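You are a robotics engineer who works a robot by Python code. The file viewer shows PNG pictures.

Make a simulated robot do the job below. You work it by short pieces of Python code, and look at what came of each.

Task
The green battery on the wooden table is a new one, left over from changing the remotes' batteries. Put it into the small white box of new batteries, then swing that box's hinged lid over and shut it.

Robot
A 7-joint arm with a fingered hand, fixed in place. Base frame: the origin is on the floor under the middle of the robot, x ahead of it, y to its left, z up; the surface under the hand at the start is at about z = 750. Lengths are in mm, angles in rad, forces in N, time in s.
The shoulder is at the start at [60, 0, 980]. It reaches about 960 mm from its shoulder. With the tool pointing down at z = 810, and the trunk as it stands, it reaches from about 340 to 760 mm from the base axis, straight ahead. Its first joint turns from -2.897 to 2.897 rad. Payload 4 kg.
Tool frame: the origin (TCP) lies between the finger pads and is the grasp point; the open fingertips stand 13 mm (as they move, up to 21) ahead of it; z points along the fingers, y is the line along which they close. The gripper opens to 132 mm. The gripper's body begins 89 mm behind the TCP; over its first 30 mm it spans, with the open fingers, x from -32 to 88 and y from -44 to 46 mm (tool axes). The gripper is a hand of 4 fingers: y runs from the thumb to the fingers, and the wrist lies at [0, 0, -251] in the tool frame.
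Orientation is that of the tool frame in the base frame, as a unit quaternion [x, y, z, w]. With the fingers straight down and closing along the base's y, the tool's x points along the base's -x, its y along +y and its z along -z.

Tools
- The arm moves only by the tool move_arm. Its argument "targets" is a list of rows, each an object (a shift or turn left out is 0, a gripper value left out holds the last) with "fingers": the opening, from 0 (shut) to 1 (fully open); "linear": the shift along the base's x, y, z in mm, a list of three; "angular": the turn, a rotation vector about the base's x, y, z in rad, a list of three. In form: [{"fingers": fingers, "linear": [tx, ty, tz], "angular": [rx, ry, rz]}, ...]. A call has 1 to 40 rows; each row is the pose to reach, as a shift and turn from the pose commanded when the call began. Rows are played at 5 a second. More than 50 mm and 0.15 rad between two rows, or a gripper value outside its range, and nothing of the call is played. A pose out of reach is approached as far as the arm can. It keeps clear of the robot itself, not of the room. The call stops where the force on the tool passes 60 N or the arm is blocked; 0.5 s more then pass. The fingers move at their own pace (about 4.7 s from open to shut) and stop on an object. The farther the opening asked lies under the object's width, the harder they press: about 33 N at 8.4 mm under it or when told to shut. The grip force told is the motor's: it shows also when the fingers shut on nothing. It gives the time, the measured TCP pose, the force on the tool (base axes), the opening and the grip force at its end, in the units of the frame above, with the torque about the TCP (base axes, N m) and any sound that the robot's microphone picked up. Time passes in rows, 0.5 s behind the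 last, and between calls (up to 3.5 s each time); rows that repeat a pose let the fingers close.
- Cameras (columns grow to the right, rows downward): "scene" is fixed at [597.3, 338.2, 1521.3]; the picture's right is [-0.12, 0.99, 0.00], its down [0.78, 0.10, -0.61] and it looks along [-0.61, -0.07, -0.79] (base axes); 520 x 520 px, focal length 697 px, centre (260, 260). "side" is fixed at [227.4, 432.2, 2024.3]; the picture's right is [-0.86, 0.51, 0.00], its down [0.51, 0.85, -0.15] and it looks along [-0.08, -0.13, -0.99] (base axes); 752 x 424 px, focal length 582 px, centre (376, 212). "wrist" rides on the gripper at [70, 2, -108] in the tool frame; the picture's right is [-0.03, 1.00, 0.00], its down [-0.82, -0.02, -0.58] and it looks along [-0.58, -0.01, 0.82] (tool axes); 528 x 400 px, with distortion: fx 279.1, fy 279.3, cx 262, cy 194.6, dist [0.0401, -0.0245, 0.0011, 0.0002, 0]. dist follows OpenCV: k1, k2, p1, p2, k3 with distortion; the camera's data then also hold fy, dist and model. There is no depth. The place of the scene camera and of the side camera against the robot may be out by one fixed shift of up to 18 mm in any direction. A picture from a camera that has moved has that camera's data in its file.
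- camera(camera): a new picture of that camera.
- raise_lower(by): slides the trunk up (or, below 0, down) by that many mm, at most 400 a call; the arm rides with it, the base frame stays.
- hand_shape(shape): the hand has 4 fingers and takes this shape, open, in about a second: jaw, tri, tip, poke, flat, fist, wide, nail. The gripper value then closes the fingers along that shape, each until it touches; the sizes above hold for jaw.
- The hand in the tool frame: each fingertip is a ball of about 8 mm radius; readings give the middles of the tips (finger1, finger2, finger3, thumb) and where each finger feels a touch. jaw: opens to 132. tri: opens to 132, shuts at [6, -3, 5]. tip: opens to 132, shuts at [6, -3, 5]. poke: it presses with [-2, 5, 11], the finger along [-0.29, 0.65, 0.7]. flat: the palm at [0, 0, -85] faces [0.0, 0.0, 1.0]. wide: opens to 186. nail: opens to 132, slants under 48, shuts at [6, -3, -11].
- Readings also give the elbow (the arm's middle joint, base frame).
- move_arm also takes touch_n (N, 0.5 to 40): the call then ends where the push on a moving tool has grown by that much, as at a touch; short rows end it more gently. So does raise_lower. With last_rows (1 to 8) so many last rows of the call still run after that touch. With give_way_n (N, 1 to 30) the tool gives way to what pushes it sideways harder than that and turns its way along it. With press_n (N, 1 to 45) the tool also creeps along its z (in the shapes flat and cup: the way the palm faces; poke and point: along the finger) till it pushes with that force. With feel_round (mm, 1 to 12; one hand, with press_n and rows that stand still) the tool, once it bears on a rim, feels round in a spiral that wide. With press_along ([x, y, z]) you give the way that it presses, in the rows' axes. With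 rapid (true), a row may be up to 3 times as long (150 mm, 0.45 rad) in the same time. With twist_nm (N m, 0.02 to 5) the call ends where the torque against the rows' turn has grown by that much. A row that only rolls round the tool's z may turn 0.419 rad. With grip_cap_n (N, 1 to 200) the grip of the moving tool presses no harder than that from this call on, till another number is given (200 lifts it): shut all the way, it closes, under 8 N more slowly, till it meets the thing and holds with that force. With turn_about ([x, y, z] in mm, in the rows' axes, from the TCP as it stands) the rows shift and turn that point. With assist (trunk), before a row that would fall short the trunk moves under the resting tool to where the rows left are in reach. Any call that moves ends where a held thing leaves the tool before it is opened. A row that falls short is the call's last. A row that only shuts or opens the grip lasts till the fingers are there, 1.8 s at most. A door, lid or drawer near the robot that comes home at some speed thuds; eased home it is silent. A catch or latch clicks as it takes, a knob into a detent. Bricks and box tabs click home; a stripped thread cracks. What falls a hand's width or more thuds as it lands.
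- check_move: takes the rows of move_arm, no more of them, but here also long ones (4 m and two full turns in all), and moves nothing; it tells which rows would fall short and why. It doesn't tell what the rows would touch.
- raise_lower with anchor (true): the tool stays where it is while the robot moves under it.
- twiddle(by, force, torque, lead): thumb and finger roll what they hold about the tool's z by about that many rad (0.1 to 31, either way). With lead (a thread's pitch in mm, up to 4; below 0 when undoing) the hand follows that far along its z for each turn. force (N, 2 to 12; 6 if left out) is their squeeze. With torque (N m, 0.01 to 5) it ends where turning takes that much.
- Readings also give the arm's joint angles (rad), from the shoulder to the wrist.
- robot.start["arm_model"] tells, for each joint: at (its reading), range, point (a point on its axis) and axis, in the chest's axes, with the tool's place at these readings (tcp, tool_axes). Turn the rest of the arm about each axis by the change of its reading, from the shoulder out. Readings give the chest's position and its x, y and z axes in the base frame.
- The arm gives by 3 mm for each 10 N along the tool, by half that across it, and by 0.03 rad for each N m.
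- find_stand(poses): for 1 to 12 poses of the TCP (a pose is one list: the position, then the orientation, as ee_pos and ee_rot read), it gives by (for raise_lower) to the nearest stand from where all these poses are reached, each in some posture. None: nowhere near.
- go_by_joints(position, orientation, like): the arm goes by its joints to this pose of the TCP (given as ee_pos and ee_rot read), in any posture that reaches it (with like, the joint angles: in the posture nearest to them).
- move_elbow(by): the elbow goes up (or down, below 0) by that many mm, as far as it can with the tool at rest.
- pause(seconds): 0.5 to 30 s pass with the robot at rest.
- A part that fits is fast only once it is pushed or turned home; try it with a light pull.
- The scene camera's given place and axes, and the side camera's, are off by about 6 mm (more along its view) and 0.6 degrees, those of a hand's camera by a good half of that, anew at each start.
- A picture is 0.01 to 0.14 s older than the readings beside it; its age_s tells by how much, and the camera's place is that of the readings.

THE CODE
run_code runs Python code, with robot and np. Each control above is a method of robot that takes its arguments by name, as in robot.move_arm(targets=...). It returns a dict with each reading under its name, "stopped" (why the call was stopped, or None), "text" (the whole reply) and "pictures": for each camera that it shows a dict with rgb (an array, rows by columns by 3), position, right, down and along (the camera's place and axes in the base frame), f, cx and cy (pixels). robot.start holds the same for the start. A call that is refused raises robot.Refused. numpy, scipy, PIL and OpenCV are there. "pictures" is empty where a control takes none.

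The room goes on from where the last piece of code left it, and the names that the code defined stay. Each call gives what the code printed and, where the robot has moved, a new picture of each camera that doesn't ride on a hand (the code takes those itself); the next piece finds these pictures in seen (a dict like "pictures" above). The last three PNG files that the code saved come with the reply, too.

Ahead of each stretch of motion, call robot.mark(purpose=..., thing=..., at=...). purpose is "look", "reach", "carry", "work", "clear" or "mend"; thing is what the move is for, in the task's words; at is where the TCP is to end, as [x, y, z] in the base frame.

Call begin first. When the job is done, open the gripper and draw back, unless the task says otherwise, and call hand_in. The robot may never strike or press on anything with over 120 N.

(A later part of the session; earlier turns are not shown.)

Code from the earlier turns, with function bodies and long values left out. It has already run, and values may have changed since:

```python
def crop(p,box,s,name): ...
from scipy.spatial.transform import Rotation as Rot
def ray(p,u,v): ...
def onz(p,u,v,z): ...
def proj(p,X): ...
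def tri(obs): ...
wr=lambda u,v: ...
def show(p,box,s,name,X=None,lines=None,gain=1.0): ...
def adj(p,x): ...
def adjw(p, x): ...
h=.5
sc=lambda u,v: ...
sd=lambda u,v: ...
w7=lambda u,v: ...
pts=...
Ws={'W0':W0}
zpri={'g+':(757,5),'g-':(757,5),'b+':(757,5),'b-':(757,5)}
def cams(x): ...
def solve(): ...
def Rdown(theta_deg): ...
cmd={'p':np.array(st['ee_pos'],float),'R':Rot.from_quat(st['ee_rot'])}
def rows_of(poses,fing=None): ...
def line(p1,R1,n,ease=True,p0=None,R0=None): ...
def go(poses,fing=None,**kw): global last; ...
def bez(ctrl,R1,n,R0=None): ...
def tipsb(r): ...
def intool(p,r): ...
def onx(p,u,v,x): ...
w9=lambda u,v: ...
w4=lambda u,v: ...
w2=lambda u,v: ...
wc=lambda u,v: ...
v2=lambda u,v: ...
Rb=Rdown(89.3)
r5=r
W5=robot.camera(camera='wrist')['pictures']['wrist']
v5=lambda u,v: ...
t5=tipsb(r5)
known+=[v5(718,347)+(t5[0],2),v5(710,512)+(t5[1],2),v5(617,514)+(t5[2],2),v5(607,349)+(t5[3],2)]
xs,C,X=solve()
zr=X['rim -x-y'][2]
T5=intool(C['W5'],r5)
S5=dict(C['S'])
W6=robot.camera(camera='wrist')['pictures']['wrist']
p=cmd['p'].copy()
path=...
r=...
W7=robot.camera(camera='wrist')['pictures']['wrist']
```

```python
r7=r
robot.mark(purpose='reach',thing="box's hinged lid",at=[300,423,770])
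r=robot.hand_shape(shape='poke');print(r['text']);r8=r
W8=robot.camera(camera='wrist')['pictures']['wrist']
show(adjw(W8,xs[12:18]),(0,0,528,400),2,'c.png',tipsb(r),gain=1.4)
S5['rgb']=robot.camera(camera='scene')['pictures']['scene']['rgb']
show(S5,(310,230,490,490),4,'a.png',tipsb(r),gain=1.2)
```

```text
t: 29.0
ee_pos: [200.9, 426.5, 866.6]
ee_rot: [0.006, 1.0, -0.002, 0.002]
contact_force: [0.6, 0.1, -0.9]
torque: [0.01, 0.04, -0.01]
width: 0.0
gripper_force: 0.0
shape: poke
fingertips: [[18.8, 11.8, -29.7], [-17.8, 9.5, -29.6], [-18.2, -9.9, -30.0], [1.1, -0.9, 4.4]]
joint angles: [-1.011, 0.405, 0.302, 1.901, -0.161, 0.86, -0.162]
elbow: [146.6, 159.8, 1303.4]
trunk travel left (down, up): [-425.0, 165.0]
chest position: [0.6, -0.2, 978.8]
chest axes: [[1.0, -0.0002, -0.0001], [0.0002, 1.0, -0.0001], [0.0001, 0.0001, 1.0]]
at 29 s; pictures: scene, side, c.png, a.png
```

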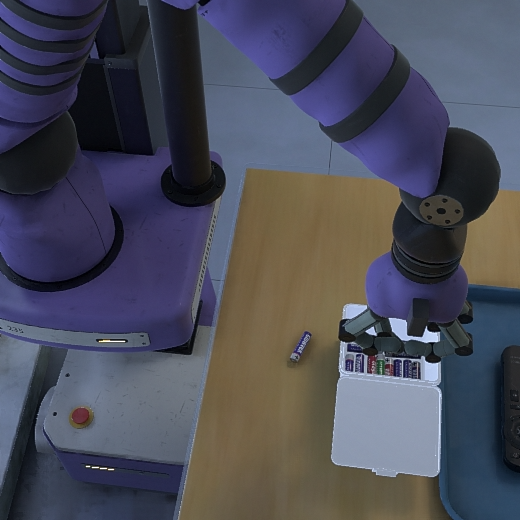

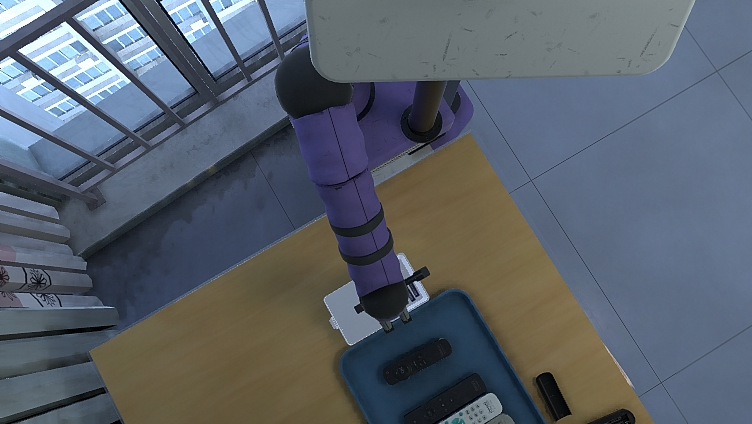

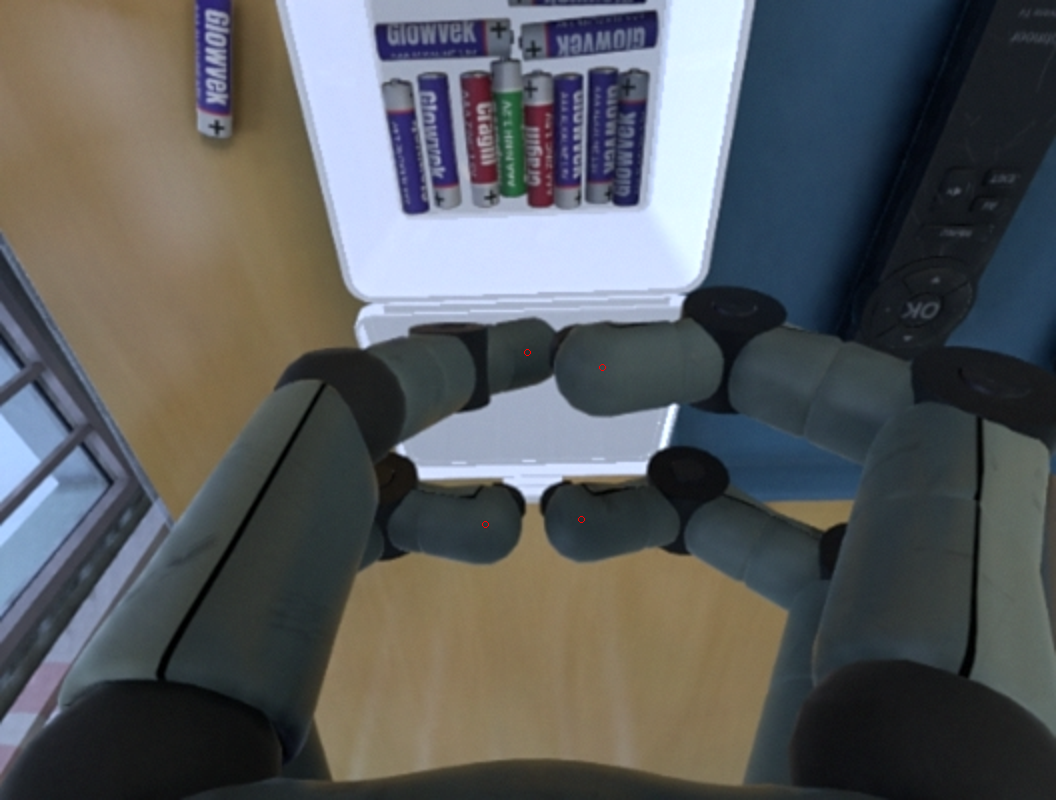

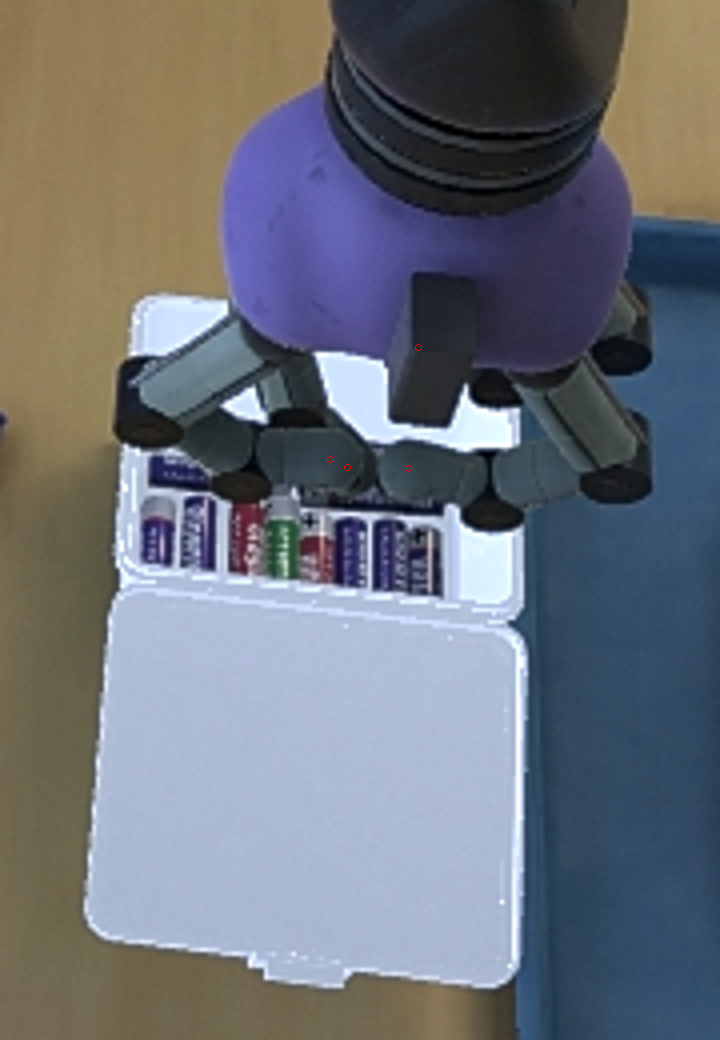

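```python
def ony(p,u,v,y):
    o,d=ray(p,u,v); return o+d*(y-o[1])/d[1]
c8=adjw(W8,xs[12:18]);c7=adjw(W7,xs[12:18])
for uv in [(279,10),(343,275),(754,10),(711,265),(520,299),(520,304),(520,311)]:print('rim',onz(c8,uv[0]/2-h,uv[1]/2-h,809.5))
for uv in [(130,330),(112,570),(108,610),(84,910),(200,950),(526,650),(521,960)]:
    z=809.5 if uv[1]<700 else 793
    print('scene',onz(C['S'],310+uv[0]/4-h,230+uv[1]/4-h,z))
for uv in [(520,630),(520,654),(720,630),(720,658)]:print('skirt',ony(C['W2'],uv[0]/2-h,uv[1]/2-h,369.5))
print('tab',onz(c7,628/2.5,620/2.5,798),onz(c7,703/2.5,619/2.5,798))
T8=intool(c8,r8)
for n,uv,x in [('dist R',(738,303),18),('dist R2',(690,468),-18),('mid R',(995,376),18)]:print(n,onx(T8,uv[0]/2,uv[1]/2,x+9.5))
TIP=np.array([0.5,-0.5,4.8])
chains={'thumb':[TIP,[7,-14.8,-10.4],[15,-33,-38],[18,-35,-85]]}
for n,(a,b) in {'f1':(1,1),'f2':(-1,1),'f3':(-1,-1)}.items():chains[n]=[[18*a,10*b,-30],[18*a,32*b,-29],[18*a,58*b,-47],[18*a,35*b,-85]]
sph={n:np.concatenate([np.linspace(c[i],c[i+1],12) for i in range(3)]) for n,c in chains.items()}
Hx,Hz=212.5,809.5;YL,YR=368.3,480.5
def lidpt(a,u,n,y):
    a=np.radians(a);return np.array([Hx+u*np.cos(a)-n*np.sin(a),y,Hz+u*np.sin(a)+n*np.cos(a)])
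def clear(p,R,a):
    a=np.radians(a);out={}
    for k,s in sph.items():
        q=R.apply(s)+p;dx=q[:,0]-Hx;dz=q[:,2]-Hz
        L=np.stack([dx*np.cos(a)+dz*np.sin(a),-dx*np.sin(a)+dz*np.cos(a),q[:,1]],1)
        out[k]=round(min(np.linalg.norm(L-np.clip(L,lo,hi),axis=1).min() for lo,hi in [([0,-5.5,YL],[97.5,0,YR]),([96,-3,410],[106,9,437])])-8,1)
    return out
def Rp(t):return Rot.from_euler('x',t,degrees=True)*Rdown(113.3)
def tcp(tip,R):return np.array(tip)-R.apply(TIP)
Rl=Rp(25)
for a in range(-10,101,15):
    p=tcp(lidpt(a,83,-15.5,YL+8),Rl);print(a,p,clear(p,Rl,a))
for y,n in [(YL-25,-5),(YL-15,-13),(YL-5,-18),(YL+8,-20)]:
    p=tcp(lidpt(-10,83,n,y),Rl);print(p,clear(p,Rl,-10))
print(robot.check_move(targets=rows_of([(tcp([292,340,860],Rl),Rl),(tcp([292,340,785],Rl),Rl)]+[(tcp(lidpt(a,83,-17,YL+8),Rl),Rl) for a in (-12,20,50,90,120)]+[(tcp([124,425,822],Rp(0)),Rp(0))]))['text'])
```

```text
rim [134.24 368.46 809.5 ]
rim [202.2  367.85 809.5 ]
rim [138.72 482.04 809.5 ]
rim [203.24 482.11 809.5 ]
rim [212.44 422.78 809.5 ]
rim [214.22 422.7  809.5 ]
rim [216.75 422.58 809.5 ]
scene [128.37 368.26 809.5 ]
scene [209.08 367.97 809.5 ]
scene [221.65 367.65 809.5 ]
scene [301.84 367.71 793.  ]
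scene [308.84 398.59 793.  ]
scene [219.43 482.03 809.5 ]
scene [300.91 481.83 793.  ]
skirt [291.92 369.5  788.63]
skirt [291.86 369.5  796.55]
skirt [231.69 369.5  802.3 ]
skirt [233.85 369.5  809.77]
tab [315.16 410.77 798.  ] [315.58 437.47 798.  ]
dist R [ 27.5   33.4  -25.48]
dist R2 [ -8.5   31.04 -25.35]
mid R [ 27.5   58.61 -47.15]
-10 [291.81 374.87 784.45] {'thumb': np.float64(-1.0), 'f1': np.float64(5.8), 'f2': np.float64(16.8), 'f3': np.float64(12.2)}
5 [296.8  374.87 805.92] {'thumb': np.float64(-1.1), 'f1': np.float64(11.3), 'f2': np.float64(14.0), 'f3': np.float64(10.0)}
20 [296.06 374.87 827.95] {'thumb': np.float64(-1.0), 'f1': np.float64(14.5), 'f2': np.float64(11.7), 'f3': np.float64(10.7)}
35 [289.64 374.87 849.04] {'thumb': np.float64(-0.6), 'f1': np.float64(15.3), 'f2': np.float64(11.4), 'f3': np.float64(13.8)}
50 [277.99 374.87 867.75] {'thumb': np.float64(-0.1), 'f1': np.float64(13.4), 'f2': np.float64(12.9), 'f3': np.float64(16.7)}
65 [261.89 374.87 882.8 ] {'thumb': np.float64(0.6), 'f1': np.float64(10.4), 'f2': np.float64(17.2), 'f3': np.float64(20.4)}
80 [242.44 374.87 893.18] {'thumb': np.float64(1.4), 'f1': np.float64(9.9), 'f2': np.float64(20.7), 'f3': np.float64(24.8)}
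95 [220.97 374.87 898.16] {'thumb': np.float64(2.0), 'f1': np.float64(12.4), 'f2': np.float64(25.9), 'f3': np.float64(29.3)}
[293.63 341.87 794.79] {'thumb': np.float64(17.0), 'f1': np.float64(27.0), 'f2': np.float64(33.1), 'f3': np.float64(42.3)}
[292.24 351.87 786.91] {'thumb': np.float64(8.8), 'f1': np.float64(15.3), 'f2': np.float64(22.4), 'f3': np.float64(29.5)}
[291.37 361.87 781.99] {'thumb': np.float64(5.5), 'f1': np.float64(7.4), 'f2': np.float64(14.8), 'f3': np.float64(18.4)}
[291.03 374.87 780.02] {'thumb': np.float64(3.2), 'f1': np.float64(1.6), 'f2': np.float64(12.3), 'f3': np.float64(8.2)}
every row is in reach
fingertips at the last pose, as now bent (base frame): [[104.0, 429.0, 858.0], [138.0, 441.0, 858.0], [146.0, 423.0, 858.0], [124.0, 425.0, 824.0]]
at 29 s; pictures: scene, side
```

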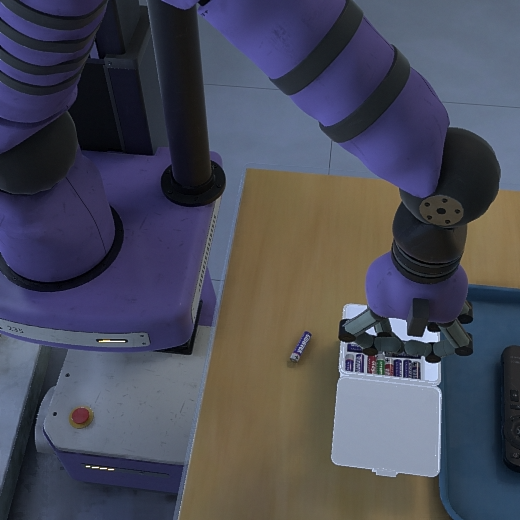

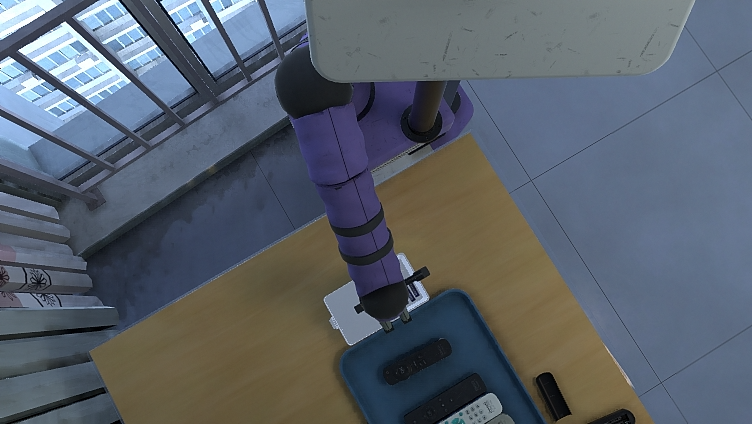

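```python
for n,(a,b) in {'f1':(1,1),'f2':(-1,1),'f3':(-1,-1)}.items():chains[n]=[[18*a,10*b,-30],[18*a,32*b,-25.4],[18*a,58*b,-47],[18*a,35*b,-85]]
sph={n:np.concatenate([np.linspace(c[i],c[i+1],12) for i in range(3)]) for n,c in chains.items()}
Hx,Hz=213,809.5;YL,YR=367.8,482
def clear(p,R,a):
    a=np.radians(a);out={}
    for k,s in sph.items():
        q=R.apply(s)+p;dx=q[:,0]-Hx;dz=q[:,2]-Hz
        L=np.stack([dx*np.cos(a)+dz*np.sin(a),-dx*np.sin(a)+dz*np.cos(a),q[:,1]],1)
        out[k]=round(float(min(np.linalg.norm(L-np.clip(L,lo,hi),axis=1).min() for lo,hi in [([0,-7,YL],[97.5,1,YR]),([96,-3,410],[106,9,437])])-8),1)
    return out
Rl=Rp(35)
for a in range(-10,131,20):
    p=tcp(lidpt(a,80,-16,YL+10),Rl);print(a,p,clear(p,Rl,a))
pre=tcp(lidpt(-10,80,-17,YL-16),Rl)
app=bez([[250,365,885],[289,325,835],pre],Rl,14)
for p,R in app:print(p,clear(p,R,-10))
for y,n in [(YL-16,-17),(YL-5,-19),(YL+4,-19),(YL+10,-18)]:
    p=tcp(lidpt(-10,80,n,y),Rl);print(p,clear(p,Rl,-10))
print(robot.check_move(targets=rows_of(app+[(tcp(lidpt(a,80,-17,YL+10),Rl),Rl) for a in (-12,10,30,50,70,90,105,120)]+[(tcp([124,425,822],Rp(0)),Rp(0))]))['text'])
```

```text
-10 [289.27 375.59 784.16] {'thumb': -0.6, 'f1': 3.1, 'f2': 14.9, 'f3': 9.7}
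10 [294.82 375.59 811.94] {'thumb': -0.7, 'f1': 9.9, 'f2': 10.5, 'f3': 7.1}
30 [290.54 375.59 839.95] {'thumb': -0.5, 'f1': 12.7, 'f2': 8.0, 'f3': 10.1}
50 [276.94 375.59 864.81] {'thumb': -0.1, 'f1': 11.4, 'f2': 12.0, 'f3': 13.6}
70 [255.66 375.59 883.51] {'thumb': 0.3, 'f1': 7.0, 'f2': 16.2, 'f3': 19.0}
90 [229.26 375.59 893.81] {'thumb': 0.9, 'f1': 7.1, 'f2': 22.0, 'f3': 25.4}
110 [200.93 375.59 894.46] {'thumb': 1.0, 'f1': 11.3, 'f2': 28.7, 'f3': 31.6}
130 [174.1  375.59 885.38] {'thumb': 1.0, 'f1': 15.8, 'f2': 35.5, 'f3': 36.1}
[202.18 423.35 865.83] {'thumb': 43.8, 'f1': 78.0, 'f2': 73.4, 'f3': 72.8}
[208.2  416.06 867.69] {'thumb': 44.7, 'f1': 78.8, 'f2': 76.7, 'f3': 74.7}
[217.21 405.34 869.27] {'thumb': 46.1, 'f1': 79.5, 'f2': 80.9, 'f3': 76.9}
[228.22 392.54 869.17] {'thumb': 47.6, 'f1': 79.3, 'f2': 84.1, 'f3': 77.9}
[240.24 379.08 866.33] {'thumb': 46.9, 'f1': 77.7, 'f2': 84.9, 'f3': 78.3}
[252.22 366.39 860.24] {'thumb': 43.0, 'f1': 74.1, 'f2': 82.6, 'f3': 77.5}
[263.26 355.7  851.02] {'thumb': 37.3, 'f1': 67.2, 'f2': 76.1, 'f3': 74.6}
[272.6  347.91 839.36] {'thumb': 30.9, 'f1': 58.4, 'f2': 67.7, 'f3': 69.0}
[279.78 343.47 826.35] {'thumb': 24.2, 'f1': 48.4, 'f2': 57.8, 'f3': 61.5}
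[284.67 342.24 813.25] {'thumb': 18.1, 'f1': 38.0, 'f2': 47.2, 'f3': 53.1}
[287.48 343.51 801.34] {'thumb': 14.4, 'f1': 28.2, 'f2': 36.9, 'f3': 44.8}
[288.73 346.09 791.76] {'thumb': 11.7, 'f1': 20.0, 'f2': 28.0, 'f3': 37.8}
[289.07 348.55 785.44] {'thumb': 10.8, 'f1': 14.4, 'f2': 21.9, 'f3': 33.0}
[289.09 349.59 783.18] {'thumb': 10.9, 'f1': 12.4, 'f2': 19.6, 'f3': 31.3}
[289.09 349.59 783.18] {'thumb': 10.9, 'f1': 12.4, 'f2': 19.6, 'f3': 31.3}
[288.75 360.59 781.21] {'thumb': 5.0, 'f1': 4.8, 'f2': 14.3, 'f3': 20.3}
[288.75 369.59 781.21] {'thumb': 3.2, 'f1': 2.0, 'f2': 12.0, 'f3': 12.3}
[288.92 375.59 782.19] {'thumb': 1.3, 'f1': 1.1, 'f2': 12.9, 'f3': 8.3}
every row is in reach
fingertips at the last pose, as now bent (base frame): [[104.0, 429.0, 858.0], [138.0, 441.0, 858.0], [146.0, 423.0, 858.0], [124.0, 425.0, 824.0]]
at 29 s; pictures: scene, side
```

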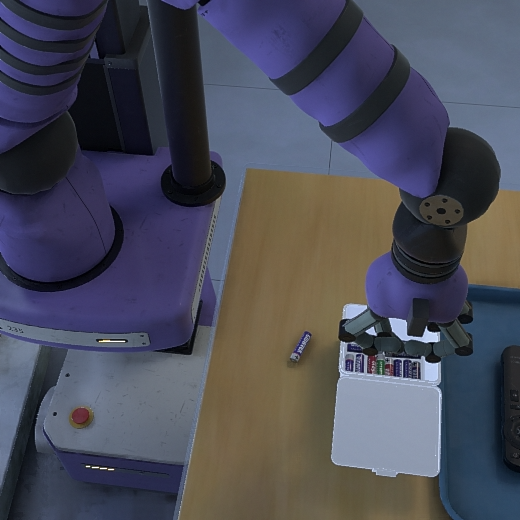

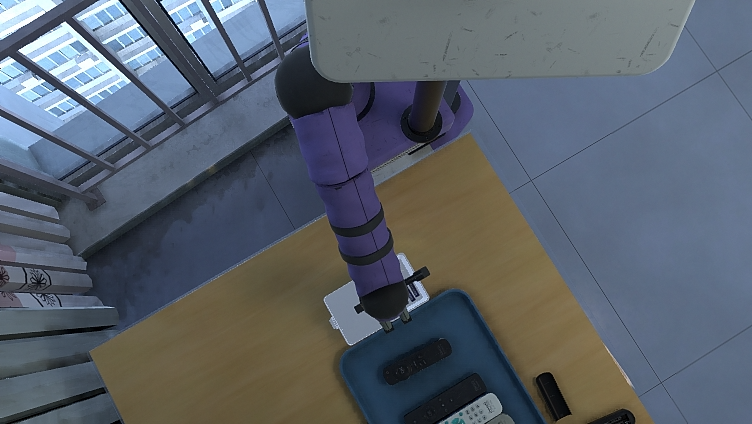

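```python
Rl=Rot.from_euler('y',10,degrees=True)*Rp(35)
pre=tcp(lidpt(-10,80,-18,YL-16),Rl)
app=bez([[250,365,885],[289,325,835],pre],Rl,14)
print([min(clear(p,R,-10).values()) for p,R in app],clear(tcp(lidpt(-10,80,-18,YL+10),Rl),Rl,-10))
ck=robot.check_move(targets=rows_of(app+[(tcp(lidpt(a,80,-17,YL+10),Rl),Rl) for a in (-12,10,30,50,70,90,105,120)]))['text'];print(ck)
if ck.startswith('every row'):
    robot.mark(purpose='reach',thing="box's hinged lid",at=[float(a) for a in tcp(lidpt(-10,80,-18,YL+10),Rl)])
    r=go(app);r9=r
    W9=robot.camera(camera='wrist')['pictures']['wrist']
    def lidlines(a):return [[lidpt(a,u,n,y) for u,y in [(0,YL),(97.5,YL),(97.5,YR),(0,YR),(0,YL)]] for n in (1,-7)]
    show(adjw(W9,xs[12:18]),(0,0,528,400),2.5,'c.png',tipsb(r),lidlines(-10),gain=1.2)
    S5['rgb']=robot.camera(camera='scene')['pictures']['scene']['rgb']
    show(S5,(230,270,470,500),4,'a.png',tipsb(r),gain=1.2)
```

```text
[43.8, 44.7, 46.1, 47.6, 46.8, 42.9, 37.1, 30.7, 23.9, 17.9, 14.4, 11.8, 11.2, 11.4] {'thumb': 1.3, 'f1': 5.2, 'f2': 11.2, 'f3': 6.5}
every row is in reach
fingertips at the last pose, as now bent (base frame): [[173.0, 361.0, 923.0], [208.0, 371.0, 924.0], [214.0, 356.0, 913.0], [188.0, 377.0, 890.0]]
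t: 32.1
ee_pos: [291.5, 348.2, 783.4]
ee_rot: [-0.167, 0.936, 0.309, -0.021]
contact_force: [1.4, -0.7, -0.2]
torque: [0.01, -0.01, -0.01]
width: 0.0
gripper_force: 0.1
shape: poke
fingertips: [[17.3, 10.7, -32.8], [-17.9, 11.3, -33.1], [-17.8, -10.4, -33.1], [-0.4, 0.8, 4.8]]
joint angles: [0.133, 0.707, 0.937, 2.365, 0.492, 0.07, -1.808]
elbow: [316.6, -1.7, 1245.8]
joints allow a turn about the tool's z of: [5.76, -2.967]
trunk travel left (down, up): [-425.0, 165.0]
chest position: [0.6, -0.2, 978.7]
chest axes: [[1.0, 0.0008, -0.0001], [-0.0008, 1.0, -0.0001], [0.0001, 0.0001, 1.0]]
at 32 s; pictures: scene, side, c.png, a.png
```

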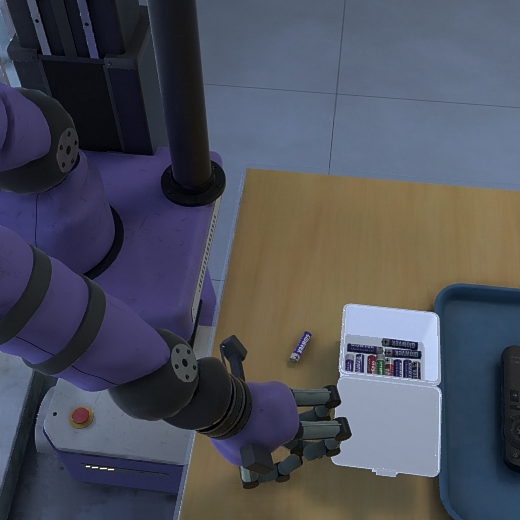

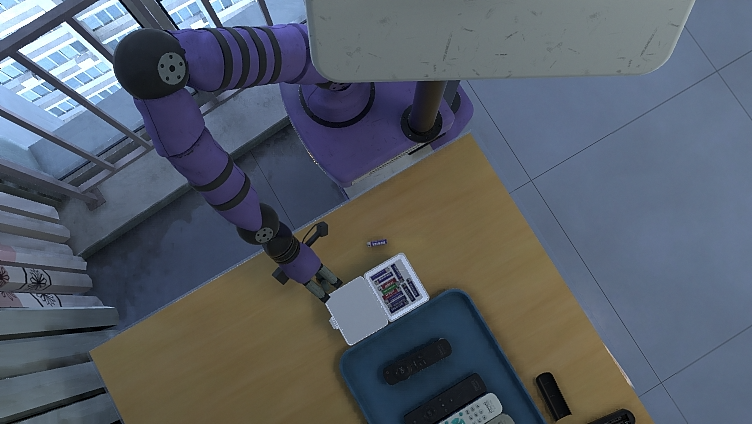

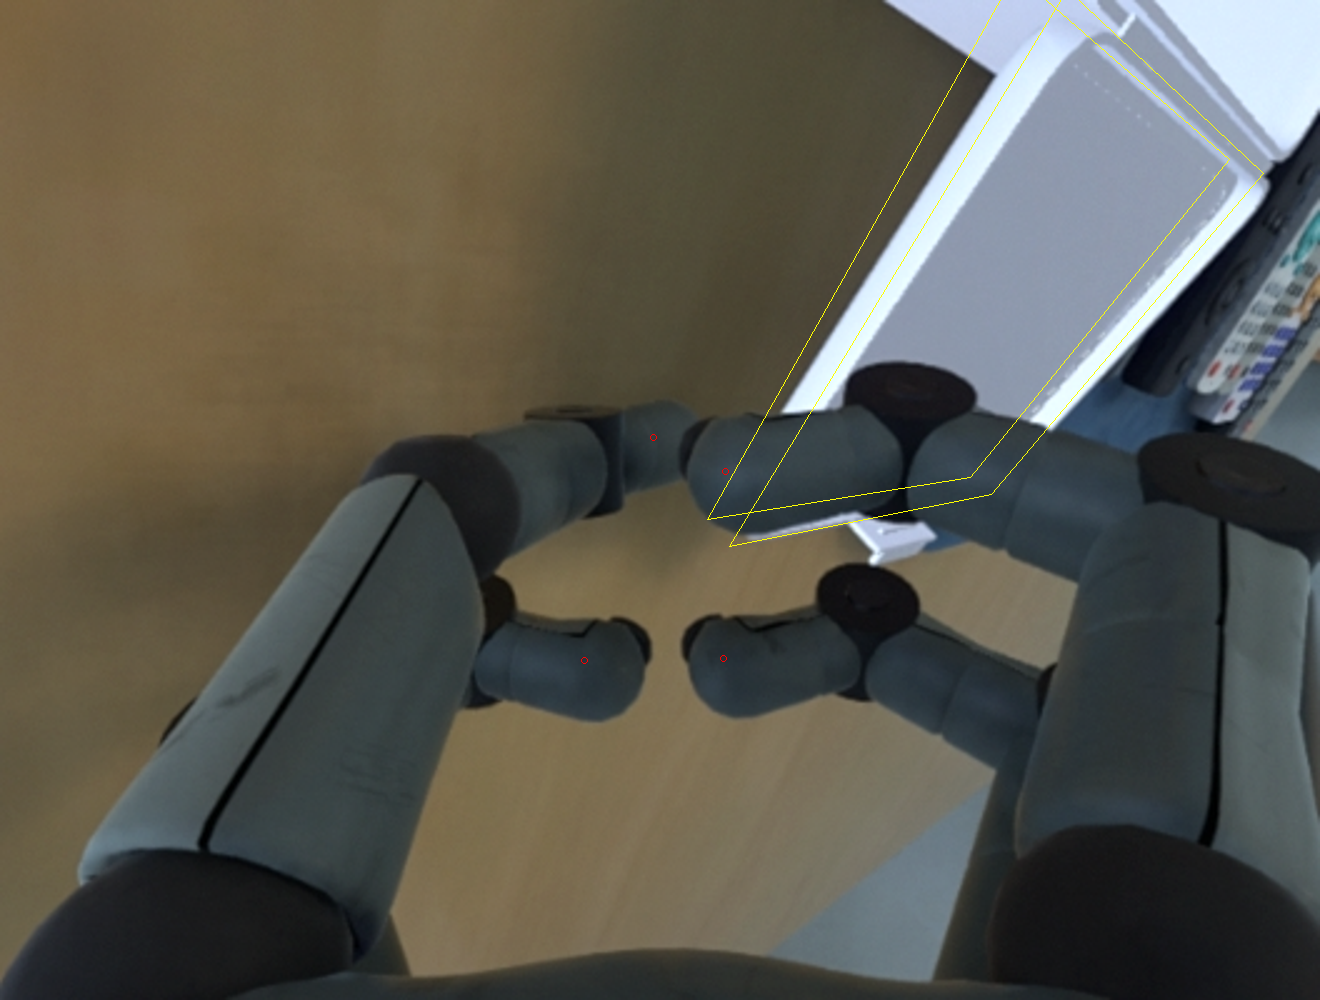

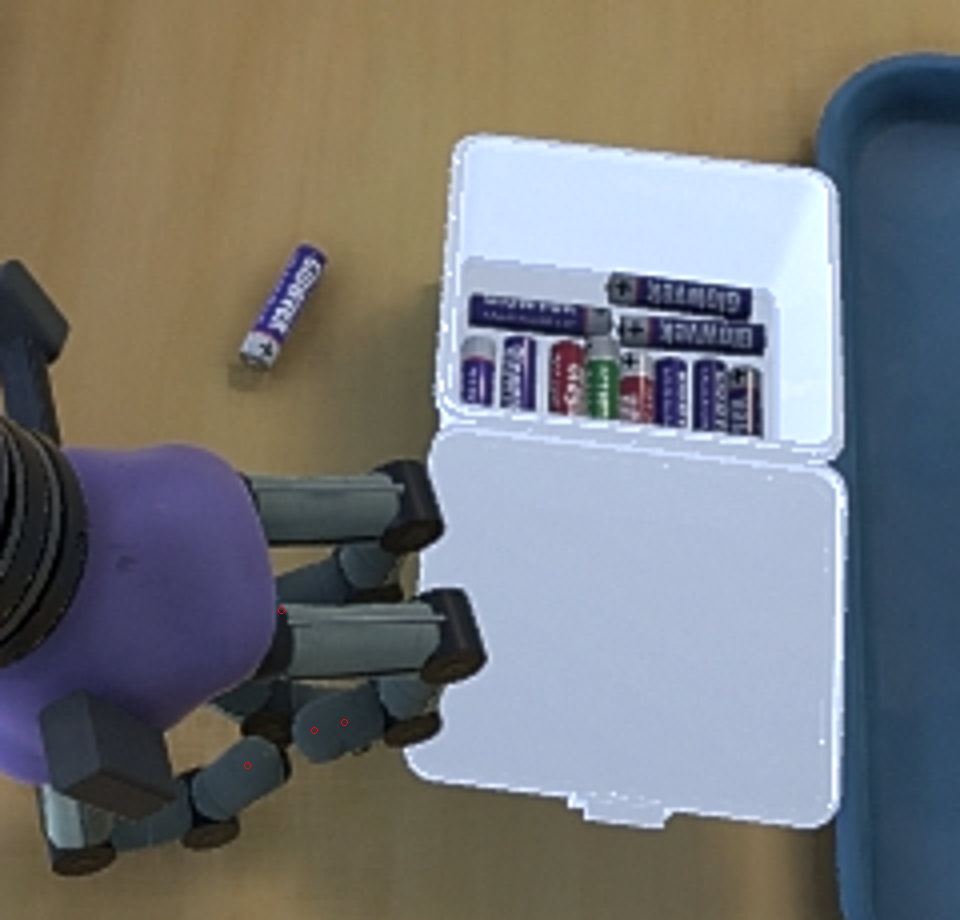

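```python
TIP=np.array([0,0,5.]);YT=YL+12
path=[(tcp(lidpt(-10,80,-18,y),Rl),Rl) for y in (YL-11,YL-2,YL+7)]+[(tcp(lidpt(a,80,-17,YT),Rl),Rl) for a in (-9.5,-6,0,7,15,23,31,39,47,55,62,68,72)]
robot.mark(purpose='work',thing="box's hinged lid",at=[float(a) for a in path[-1][0]])
r=go(path)
W10=robot.camera(camera='wrist')['pictures']['wrist']
show(adjw(W10,xs[12:18]),(0,0,528,400),2.5,'c.png',tipsb(r),lidlines(71),gain=1.2)
S5['rgb']=robot.camera(camera='scene')['pictures']['scene']['rgb']
show(S5,(250,230,470,450),4,'a.png',tipsb(r),lidlines(71),gain=1.2)
```

```text
t: 35.8
ee_pos: [256.7, 376.4, 884.0]
ee_rot: [-0.166, 0.937, 0.308, -0.021]
contact_force: [-1.0, 0.4, 0.8]
torque: [-0.02, -0.01, -0.01]
width: 0.0
gripper_force: 0.0
shape: poke
fingertips: [[17.3, 10.7, -32.8], [-17.9, 11.3, -33.1], [-17.8, -10.4, -33.1], [0.2, 0.2, 5.3]]
joint angles: [0.176, 0.367, 1.105, 2.334, 0.614, 0.319, -1.639]
elbow: [211.1, 4.8, 1319.0]
joints allow a turn about the tool's z of: [5.061, -3.142]
trunk travel left (down, up): [-425.0, 165.0]
chest position: [0.8, -0.2, 978.7]
chest axes: [[1.0, 0.0002, -0.0002], [-0.0002, 1.0, 0.0], [0.0002, 0.0, 1.0]]
at 36 s; pictures: scene, side, c.png, a.png
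```

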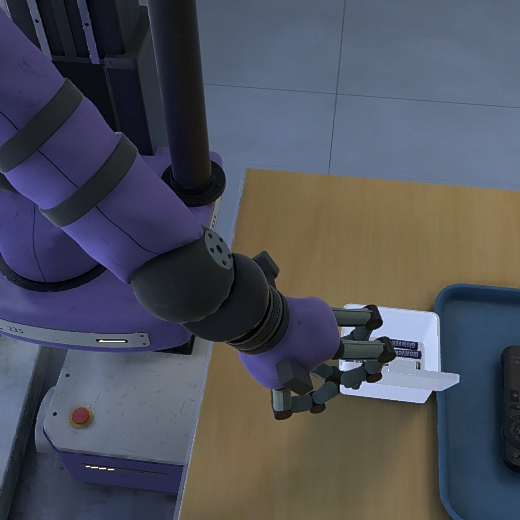

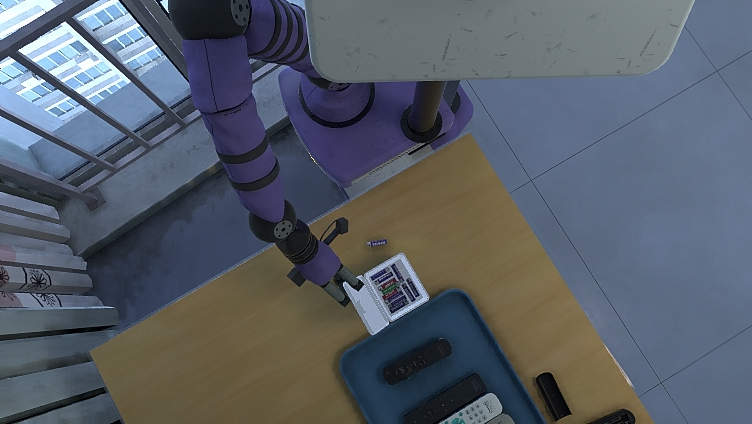

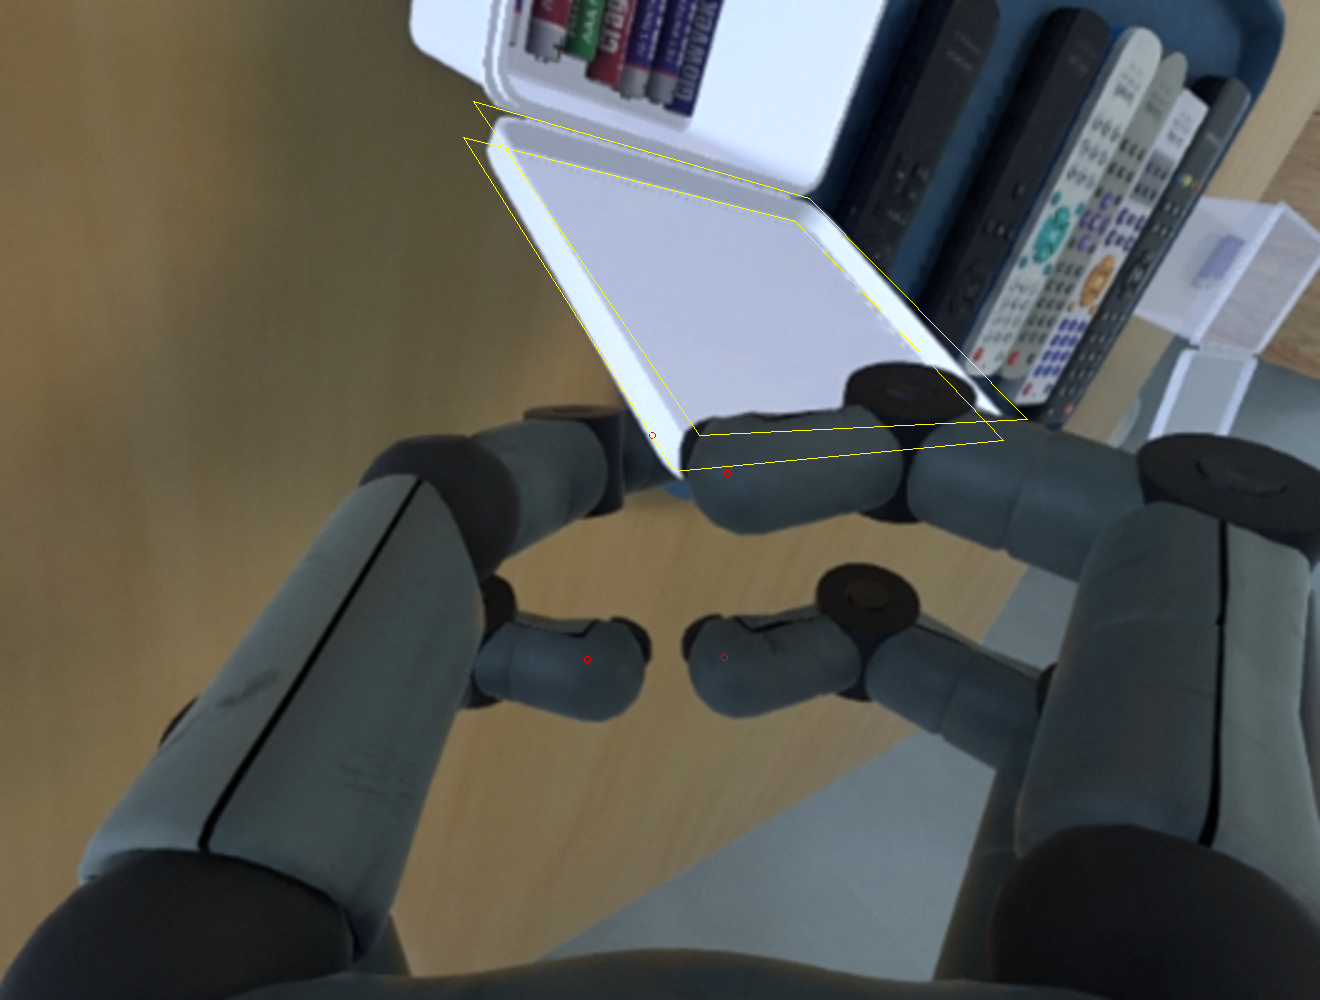

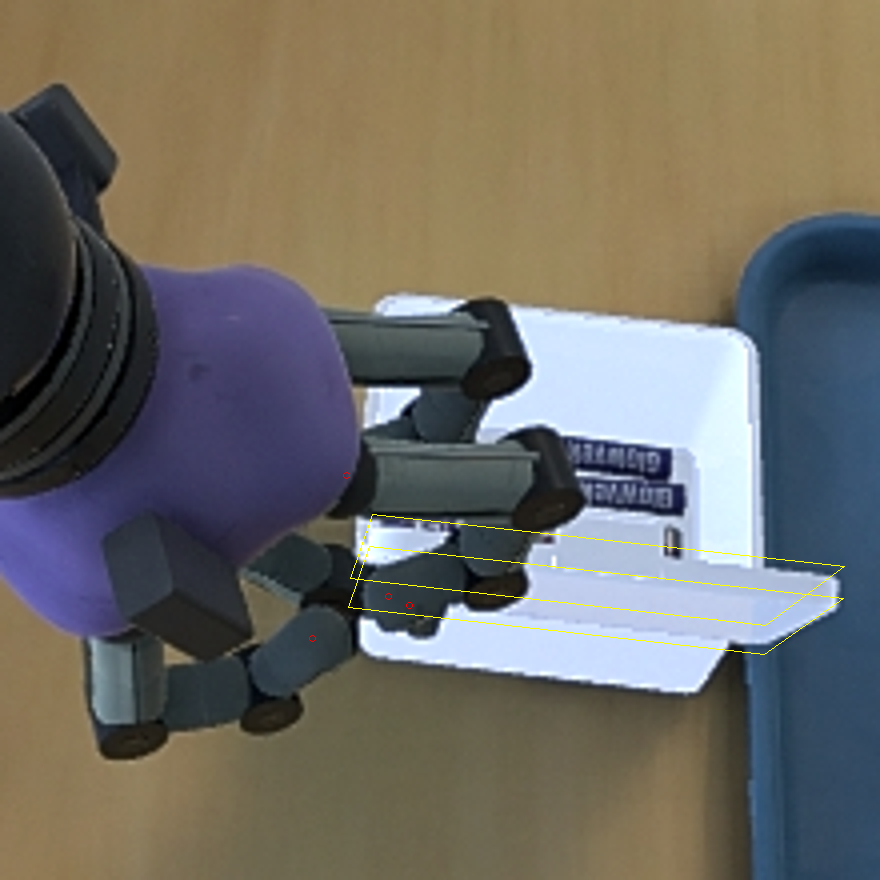

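```python
Re=Rp(0);rv=(Re*Rl.inv()).as_rotvec()
angs=[76,82,88,94,100,106,112,118,124,130,136,142,148,154,159,164,168,170]
path=[]
for a in angs:
    s=np.clip((a-100)/70,0,1);s=s*s*(3-2*s)
    R=Rot.from_rotvec(rv*s)*Rl
    path.append((tcp(lidpt(a,80+8*s,-16.5,YT+(425-YT)*s),R),R))
    print(a,path[-1][0],clear(*path[-1],a))
ck=robot.check_move(targets=rows_of(path))['text'];print(ck)
if ck.startswith('every row') and all(min(clear(p,R,a).values())>-1 for (p,R),a in zip(path,angs)):
    robot.mark(purpose='work',thing="box's hinged lid",at=[float(a) for a in path[-1][0]])
    r=go(path)
    W11=robot.camera(camera='wrist')['pictures']['wrist']
    show(adjw(W11,xs[12:18]),(0,0,528,400),2.5,'c.png',tipsb(r),lidlines(180),gain=1.0)
    S5['rgb']=robot.camera(camera='scene')['pictures']['scene']['rgb']
    show(S5,(290,230,470,430),5,'a.png',tipsb(r),lidlines(180),gain=1.1)
```

```text
76 [249.07 376.93 887.17] {'thumb': 1.0, 'f1': 5.6, 'f2': 20.7, 'f3': 23.8}
82 [241.18 376.93 890.46] {'thumb': 1.1, 'f1': 6.7, 'f2': 22.7, 'f3': 25.7}
88 [232.99 376.93 892.91] {'thumb': 1.2, 'f1': 8.2, 'f2': 24.7, 'f3': 27.7}
94 [224.59 376.93 894.49] {'thumb': 1.2, 'f1': 9.6, 'f2': 26.8, 'f3': 29.6}
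100 [216.07 376.93 895.18] {'thumb': 1.2, 'f1': 10.7, 'f2': 28.8, 'f3': 31.4}
106 [207.46 377.92 895.18] {'thumb': 1.2, 'f1': 11.8, 'f2': 30.9, 'f3': 32.9}
112 [198.76 380.66 894.61] {'thumb': 1.2, 'f1': 13.6, 'f2': 32.9, 'f3': 34.0}
118 [190.01 384.79 893.36] {'thumb': 1.2, 'f1': 16.4, 'f2': 34.5, 'f3': 35.2}
124 [181.28 389.95 891.33] {'thumb': 1.2, 'f1': 19.5, 'f2': 35.5, 'f3': 35.8}
130 [172.66 395.78 888.44] {'thumb': 1.3, 'f1': 22.4, 'f2': 35.9, 'f3': 36.1}
136 [164.29 401.93 884.61] {'thumb': 1.3, 'f1': 23.7, 'f2': 35.7, 'f3': 37.3}
142 [156.32 408.02 879.82] {'thumb': 1.4, 'f1': 25.9, 'f2': 35.1, 'f3': 38.4}
148 [148.9  413.7  874.08] {'thumb': 1.5, 'f1': 27.5, 'f2': 34.3, 'f3': 39.2}
154 [142.21 418.59 867.42] {'thumb': 1.5, 'f1': 29.0, 'f2': 33.4, 'f3': 39.5}
159 [137.31 421.8  861.25] {'thumb': 1.6, 'f1': 30.6, 'f2': 32.8, 'f3': 39.3}
164 [133.13 424.   854.57] {'thumb': 1.6, 'f1': 32.4, 'f2': 32.3, 'f3': 38.4}
168 [130.37 424.88 848.93] {'thumb': 1.6, 'f1': 33.8, 'f2': 32.1, 'f3': 37.3}
170 [129.2  425.   846.03] {'thumb': 1.7, 'f1': 34.2, 'f2': 32.1, 'f3': 36.5}
every row is in reach
fingertips at the last pose, as now bent (base frame): [[109.0, 427.0, 881.0], [142.0, 441.0, 881.0], [151.0, 421.0, 881.0], [130.0, 424.0, 843.0]]
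t: 40.5
ee_pos: [134.1, 424.0, 847.9]
ee_rot: [-0.201, 0.98, 0.0, 0.001]
contact_force: [0.5, 1.2, 1.0]
torque: [-0.02, 0.04, 0.01]
width: 0.0
gripper_force: 0.2
shape: poke
fingertips: [[17.3, 10.7, -32.8], [-17.9, 11.3, -33.1], [-17.8, -10.4, -33.1], [0.2, 0.2, 5.3]]
joint angles: [-0.941, 0.431, 0.565, 1.99, -0.318, 0.806, -0.286]
elbow: [152.2, 161.4, 1301.5]
joints allow a turn about the tool's z of: [3.84, -3.491]
trunk travel left (down, up): [-425.0, 165.0]
chest position: [0.7, -0.2, 978.8]
chest axes: [[1.0, 0.0006, -0.0001], [-0.0006, 1.0, -0.0001], [0.0001, 0.0001, 1.0]]
at 41 s; pictures: scene, side, c.png, a.png
```

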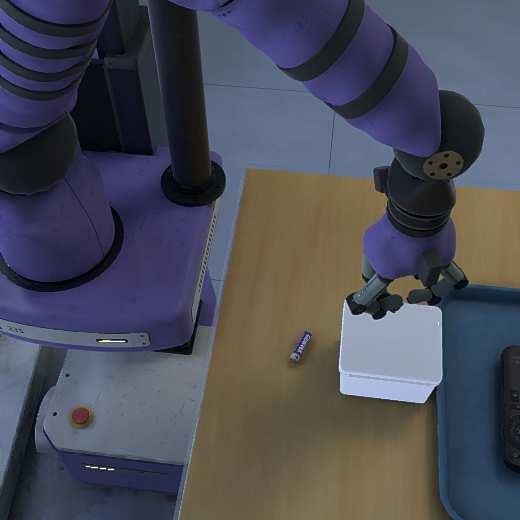

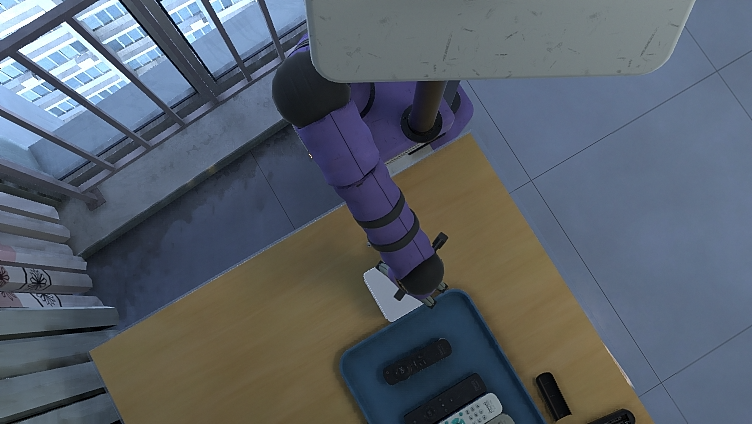

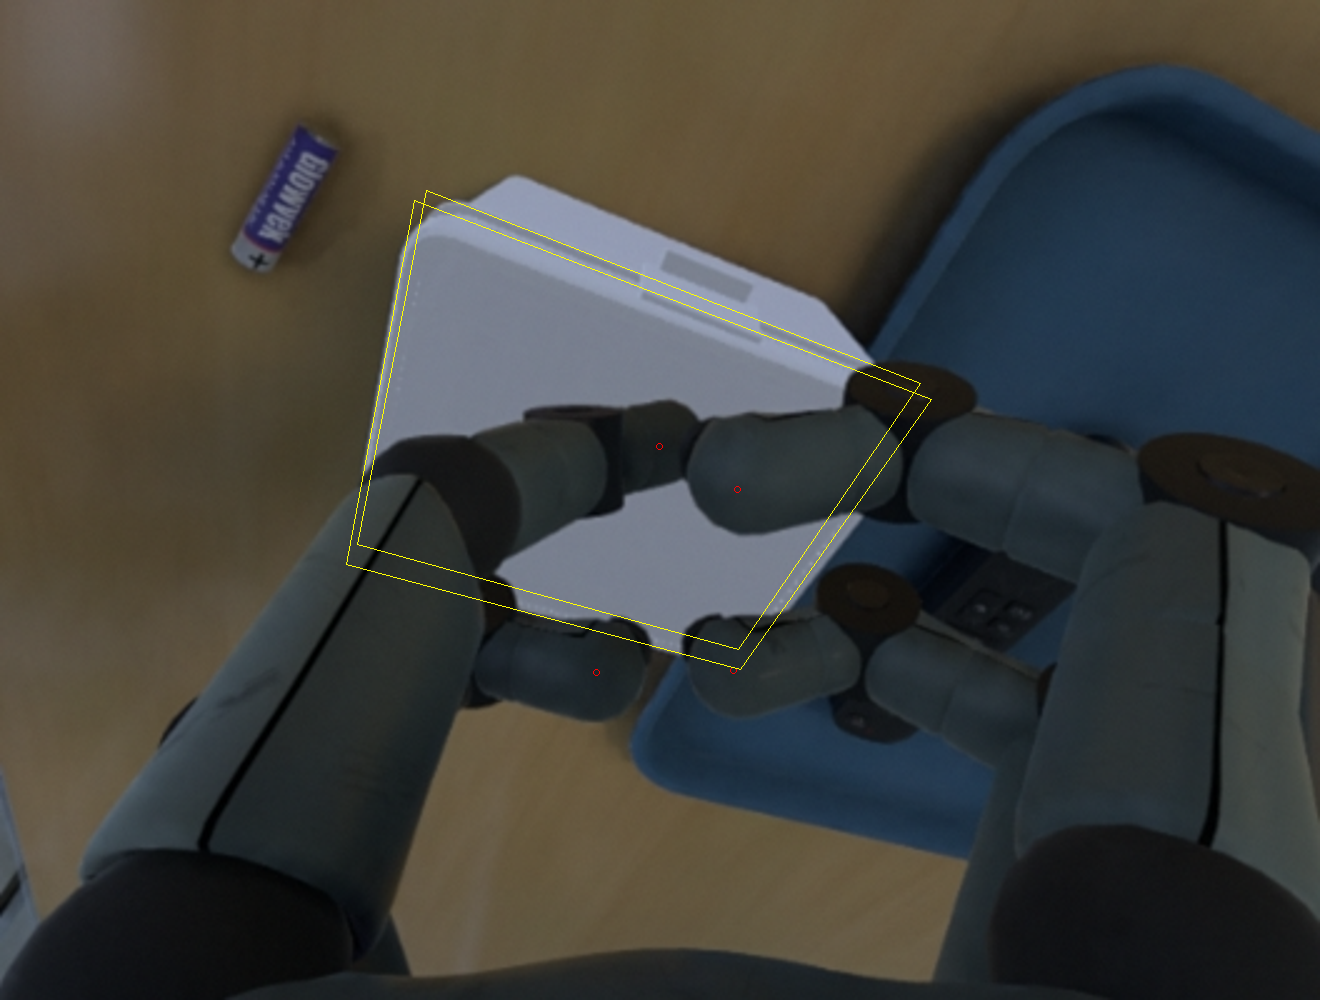

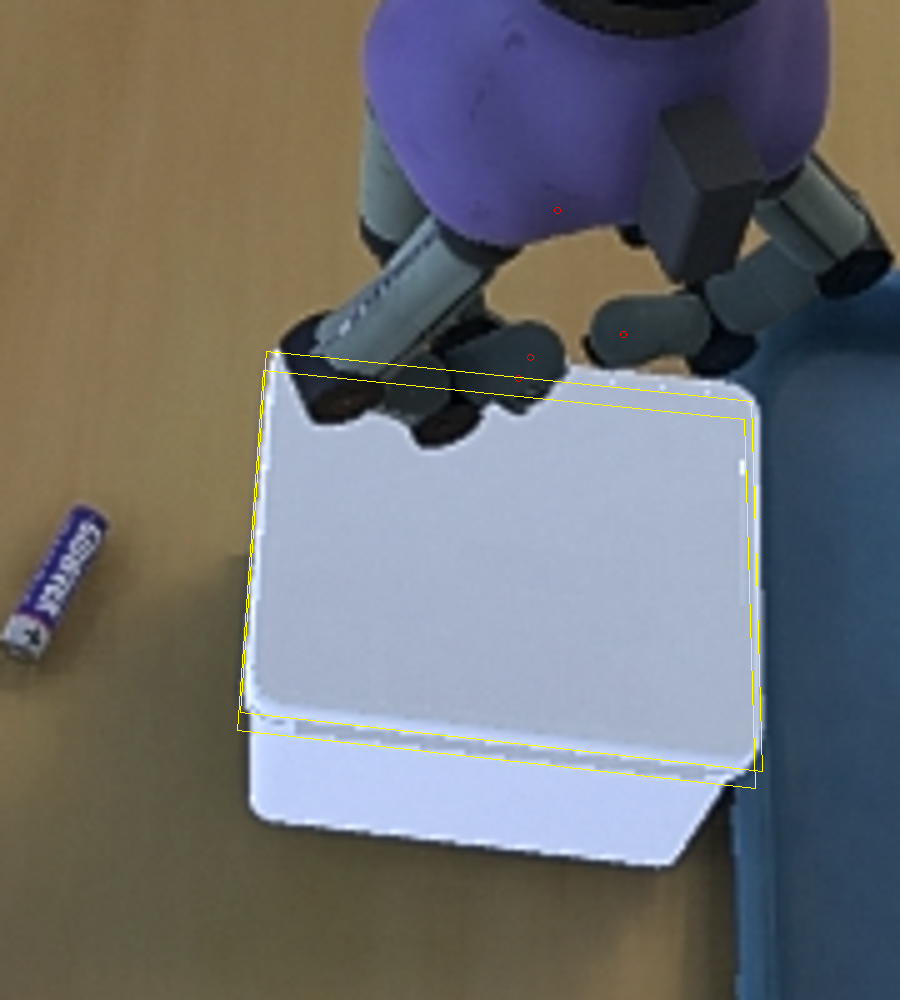

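```python
robot.mark(purpose='work',thing="box's hinged lid",at=[126,425,829])
path=[([x,425,z],Re) for x,z in [(127.5,843),(126.5,840),(126,838),(126,836),(126,834.5),(126,833),(126,831.5),(126,830),(126,828.7),(126,827.5),(126,826.5),(126,825.5)]]
r=go(path,touch_n=14)
W12=robot.camera(camera='wrist')['pictures']['wrist']
show(adjw(W12,xs[12:18]),(120,40,420,240),4,'c.png',gain=1.3)
show(W11,(120,40,420,240),4,'b.png',gain=1.3)
S5['rgb']=robot.camera(camera='scene')['pictures']['scene']['rgb']
show(S5,(290,230,470,430),5,'a.png',tipsb(r),lidlines(180),gain=1.1)
```

```text
t: 43.6
ee_pos: [129.2, 424.9, 834.9]
ee_rot: [-0.201, 0.98, 0.001, 0.001]
contact_force: [0.2, 0.1, 6.5]
torque: [0.02, 0.01, -0.03]
width: 0.0
gripper_force: 0.1
shape: poke
fingertips: [[17.3, 10.7, -32.8], [-17.9, 11.3, -33.1], [-17.8, -10.4, -33.1], [0.1, 1.1, 4.4]]
touch: [-, -, -, [0.6, 1.0, 16.2]]
joint angles: [-0.962, 0.456, 0.553, 2.002, -0.34, 0.773, -0.26]
elbow: [154.5, 167.6, 1294.3]
joints allow a turn about the tool's z of: [3.84, -3.491]
trunk travel left (down, up): [-425.0, 165.0]
chest position: [0.7, -0.4, 978.8]
chest axes: [[1.0, -0.0001, 0.0], [0.0001, 1.0, 0.0001], [0.0, -0.0001, 1.0]]
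heard: click
stopped in row 12: the force on the tool changed by as much as was asked; the commanded pose now lies on the row's line, as far along as the tool got
at 44 s; pictures: scene, side, c.png, b.png, a.png
```

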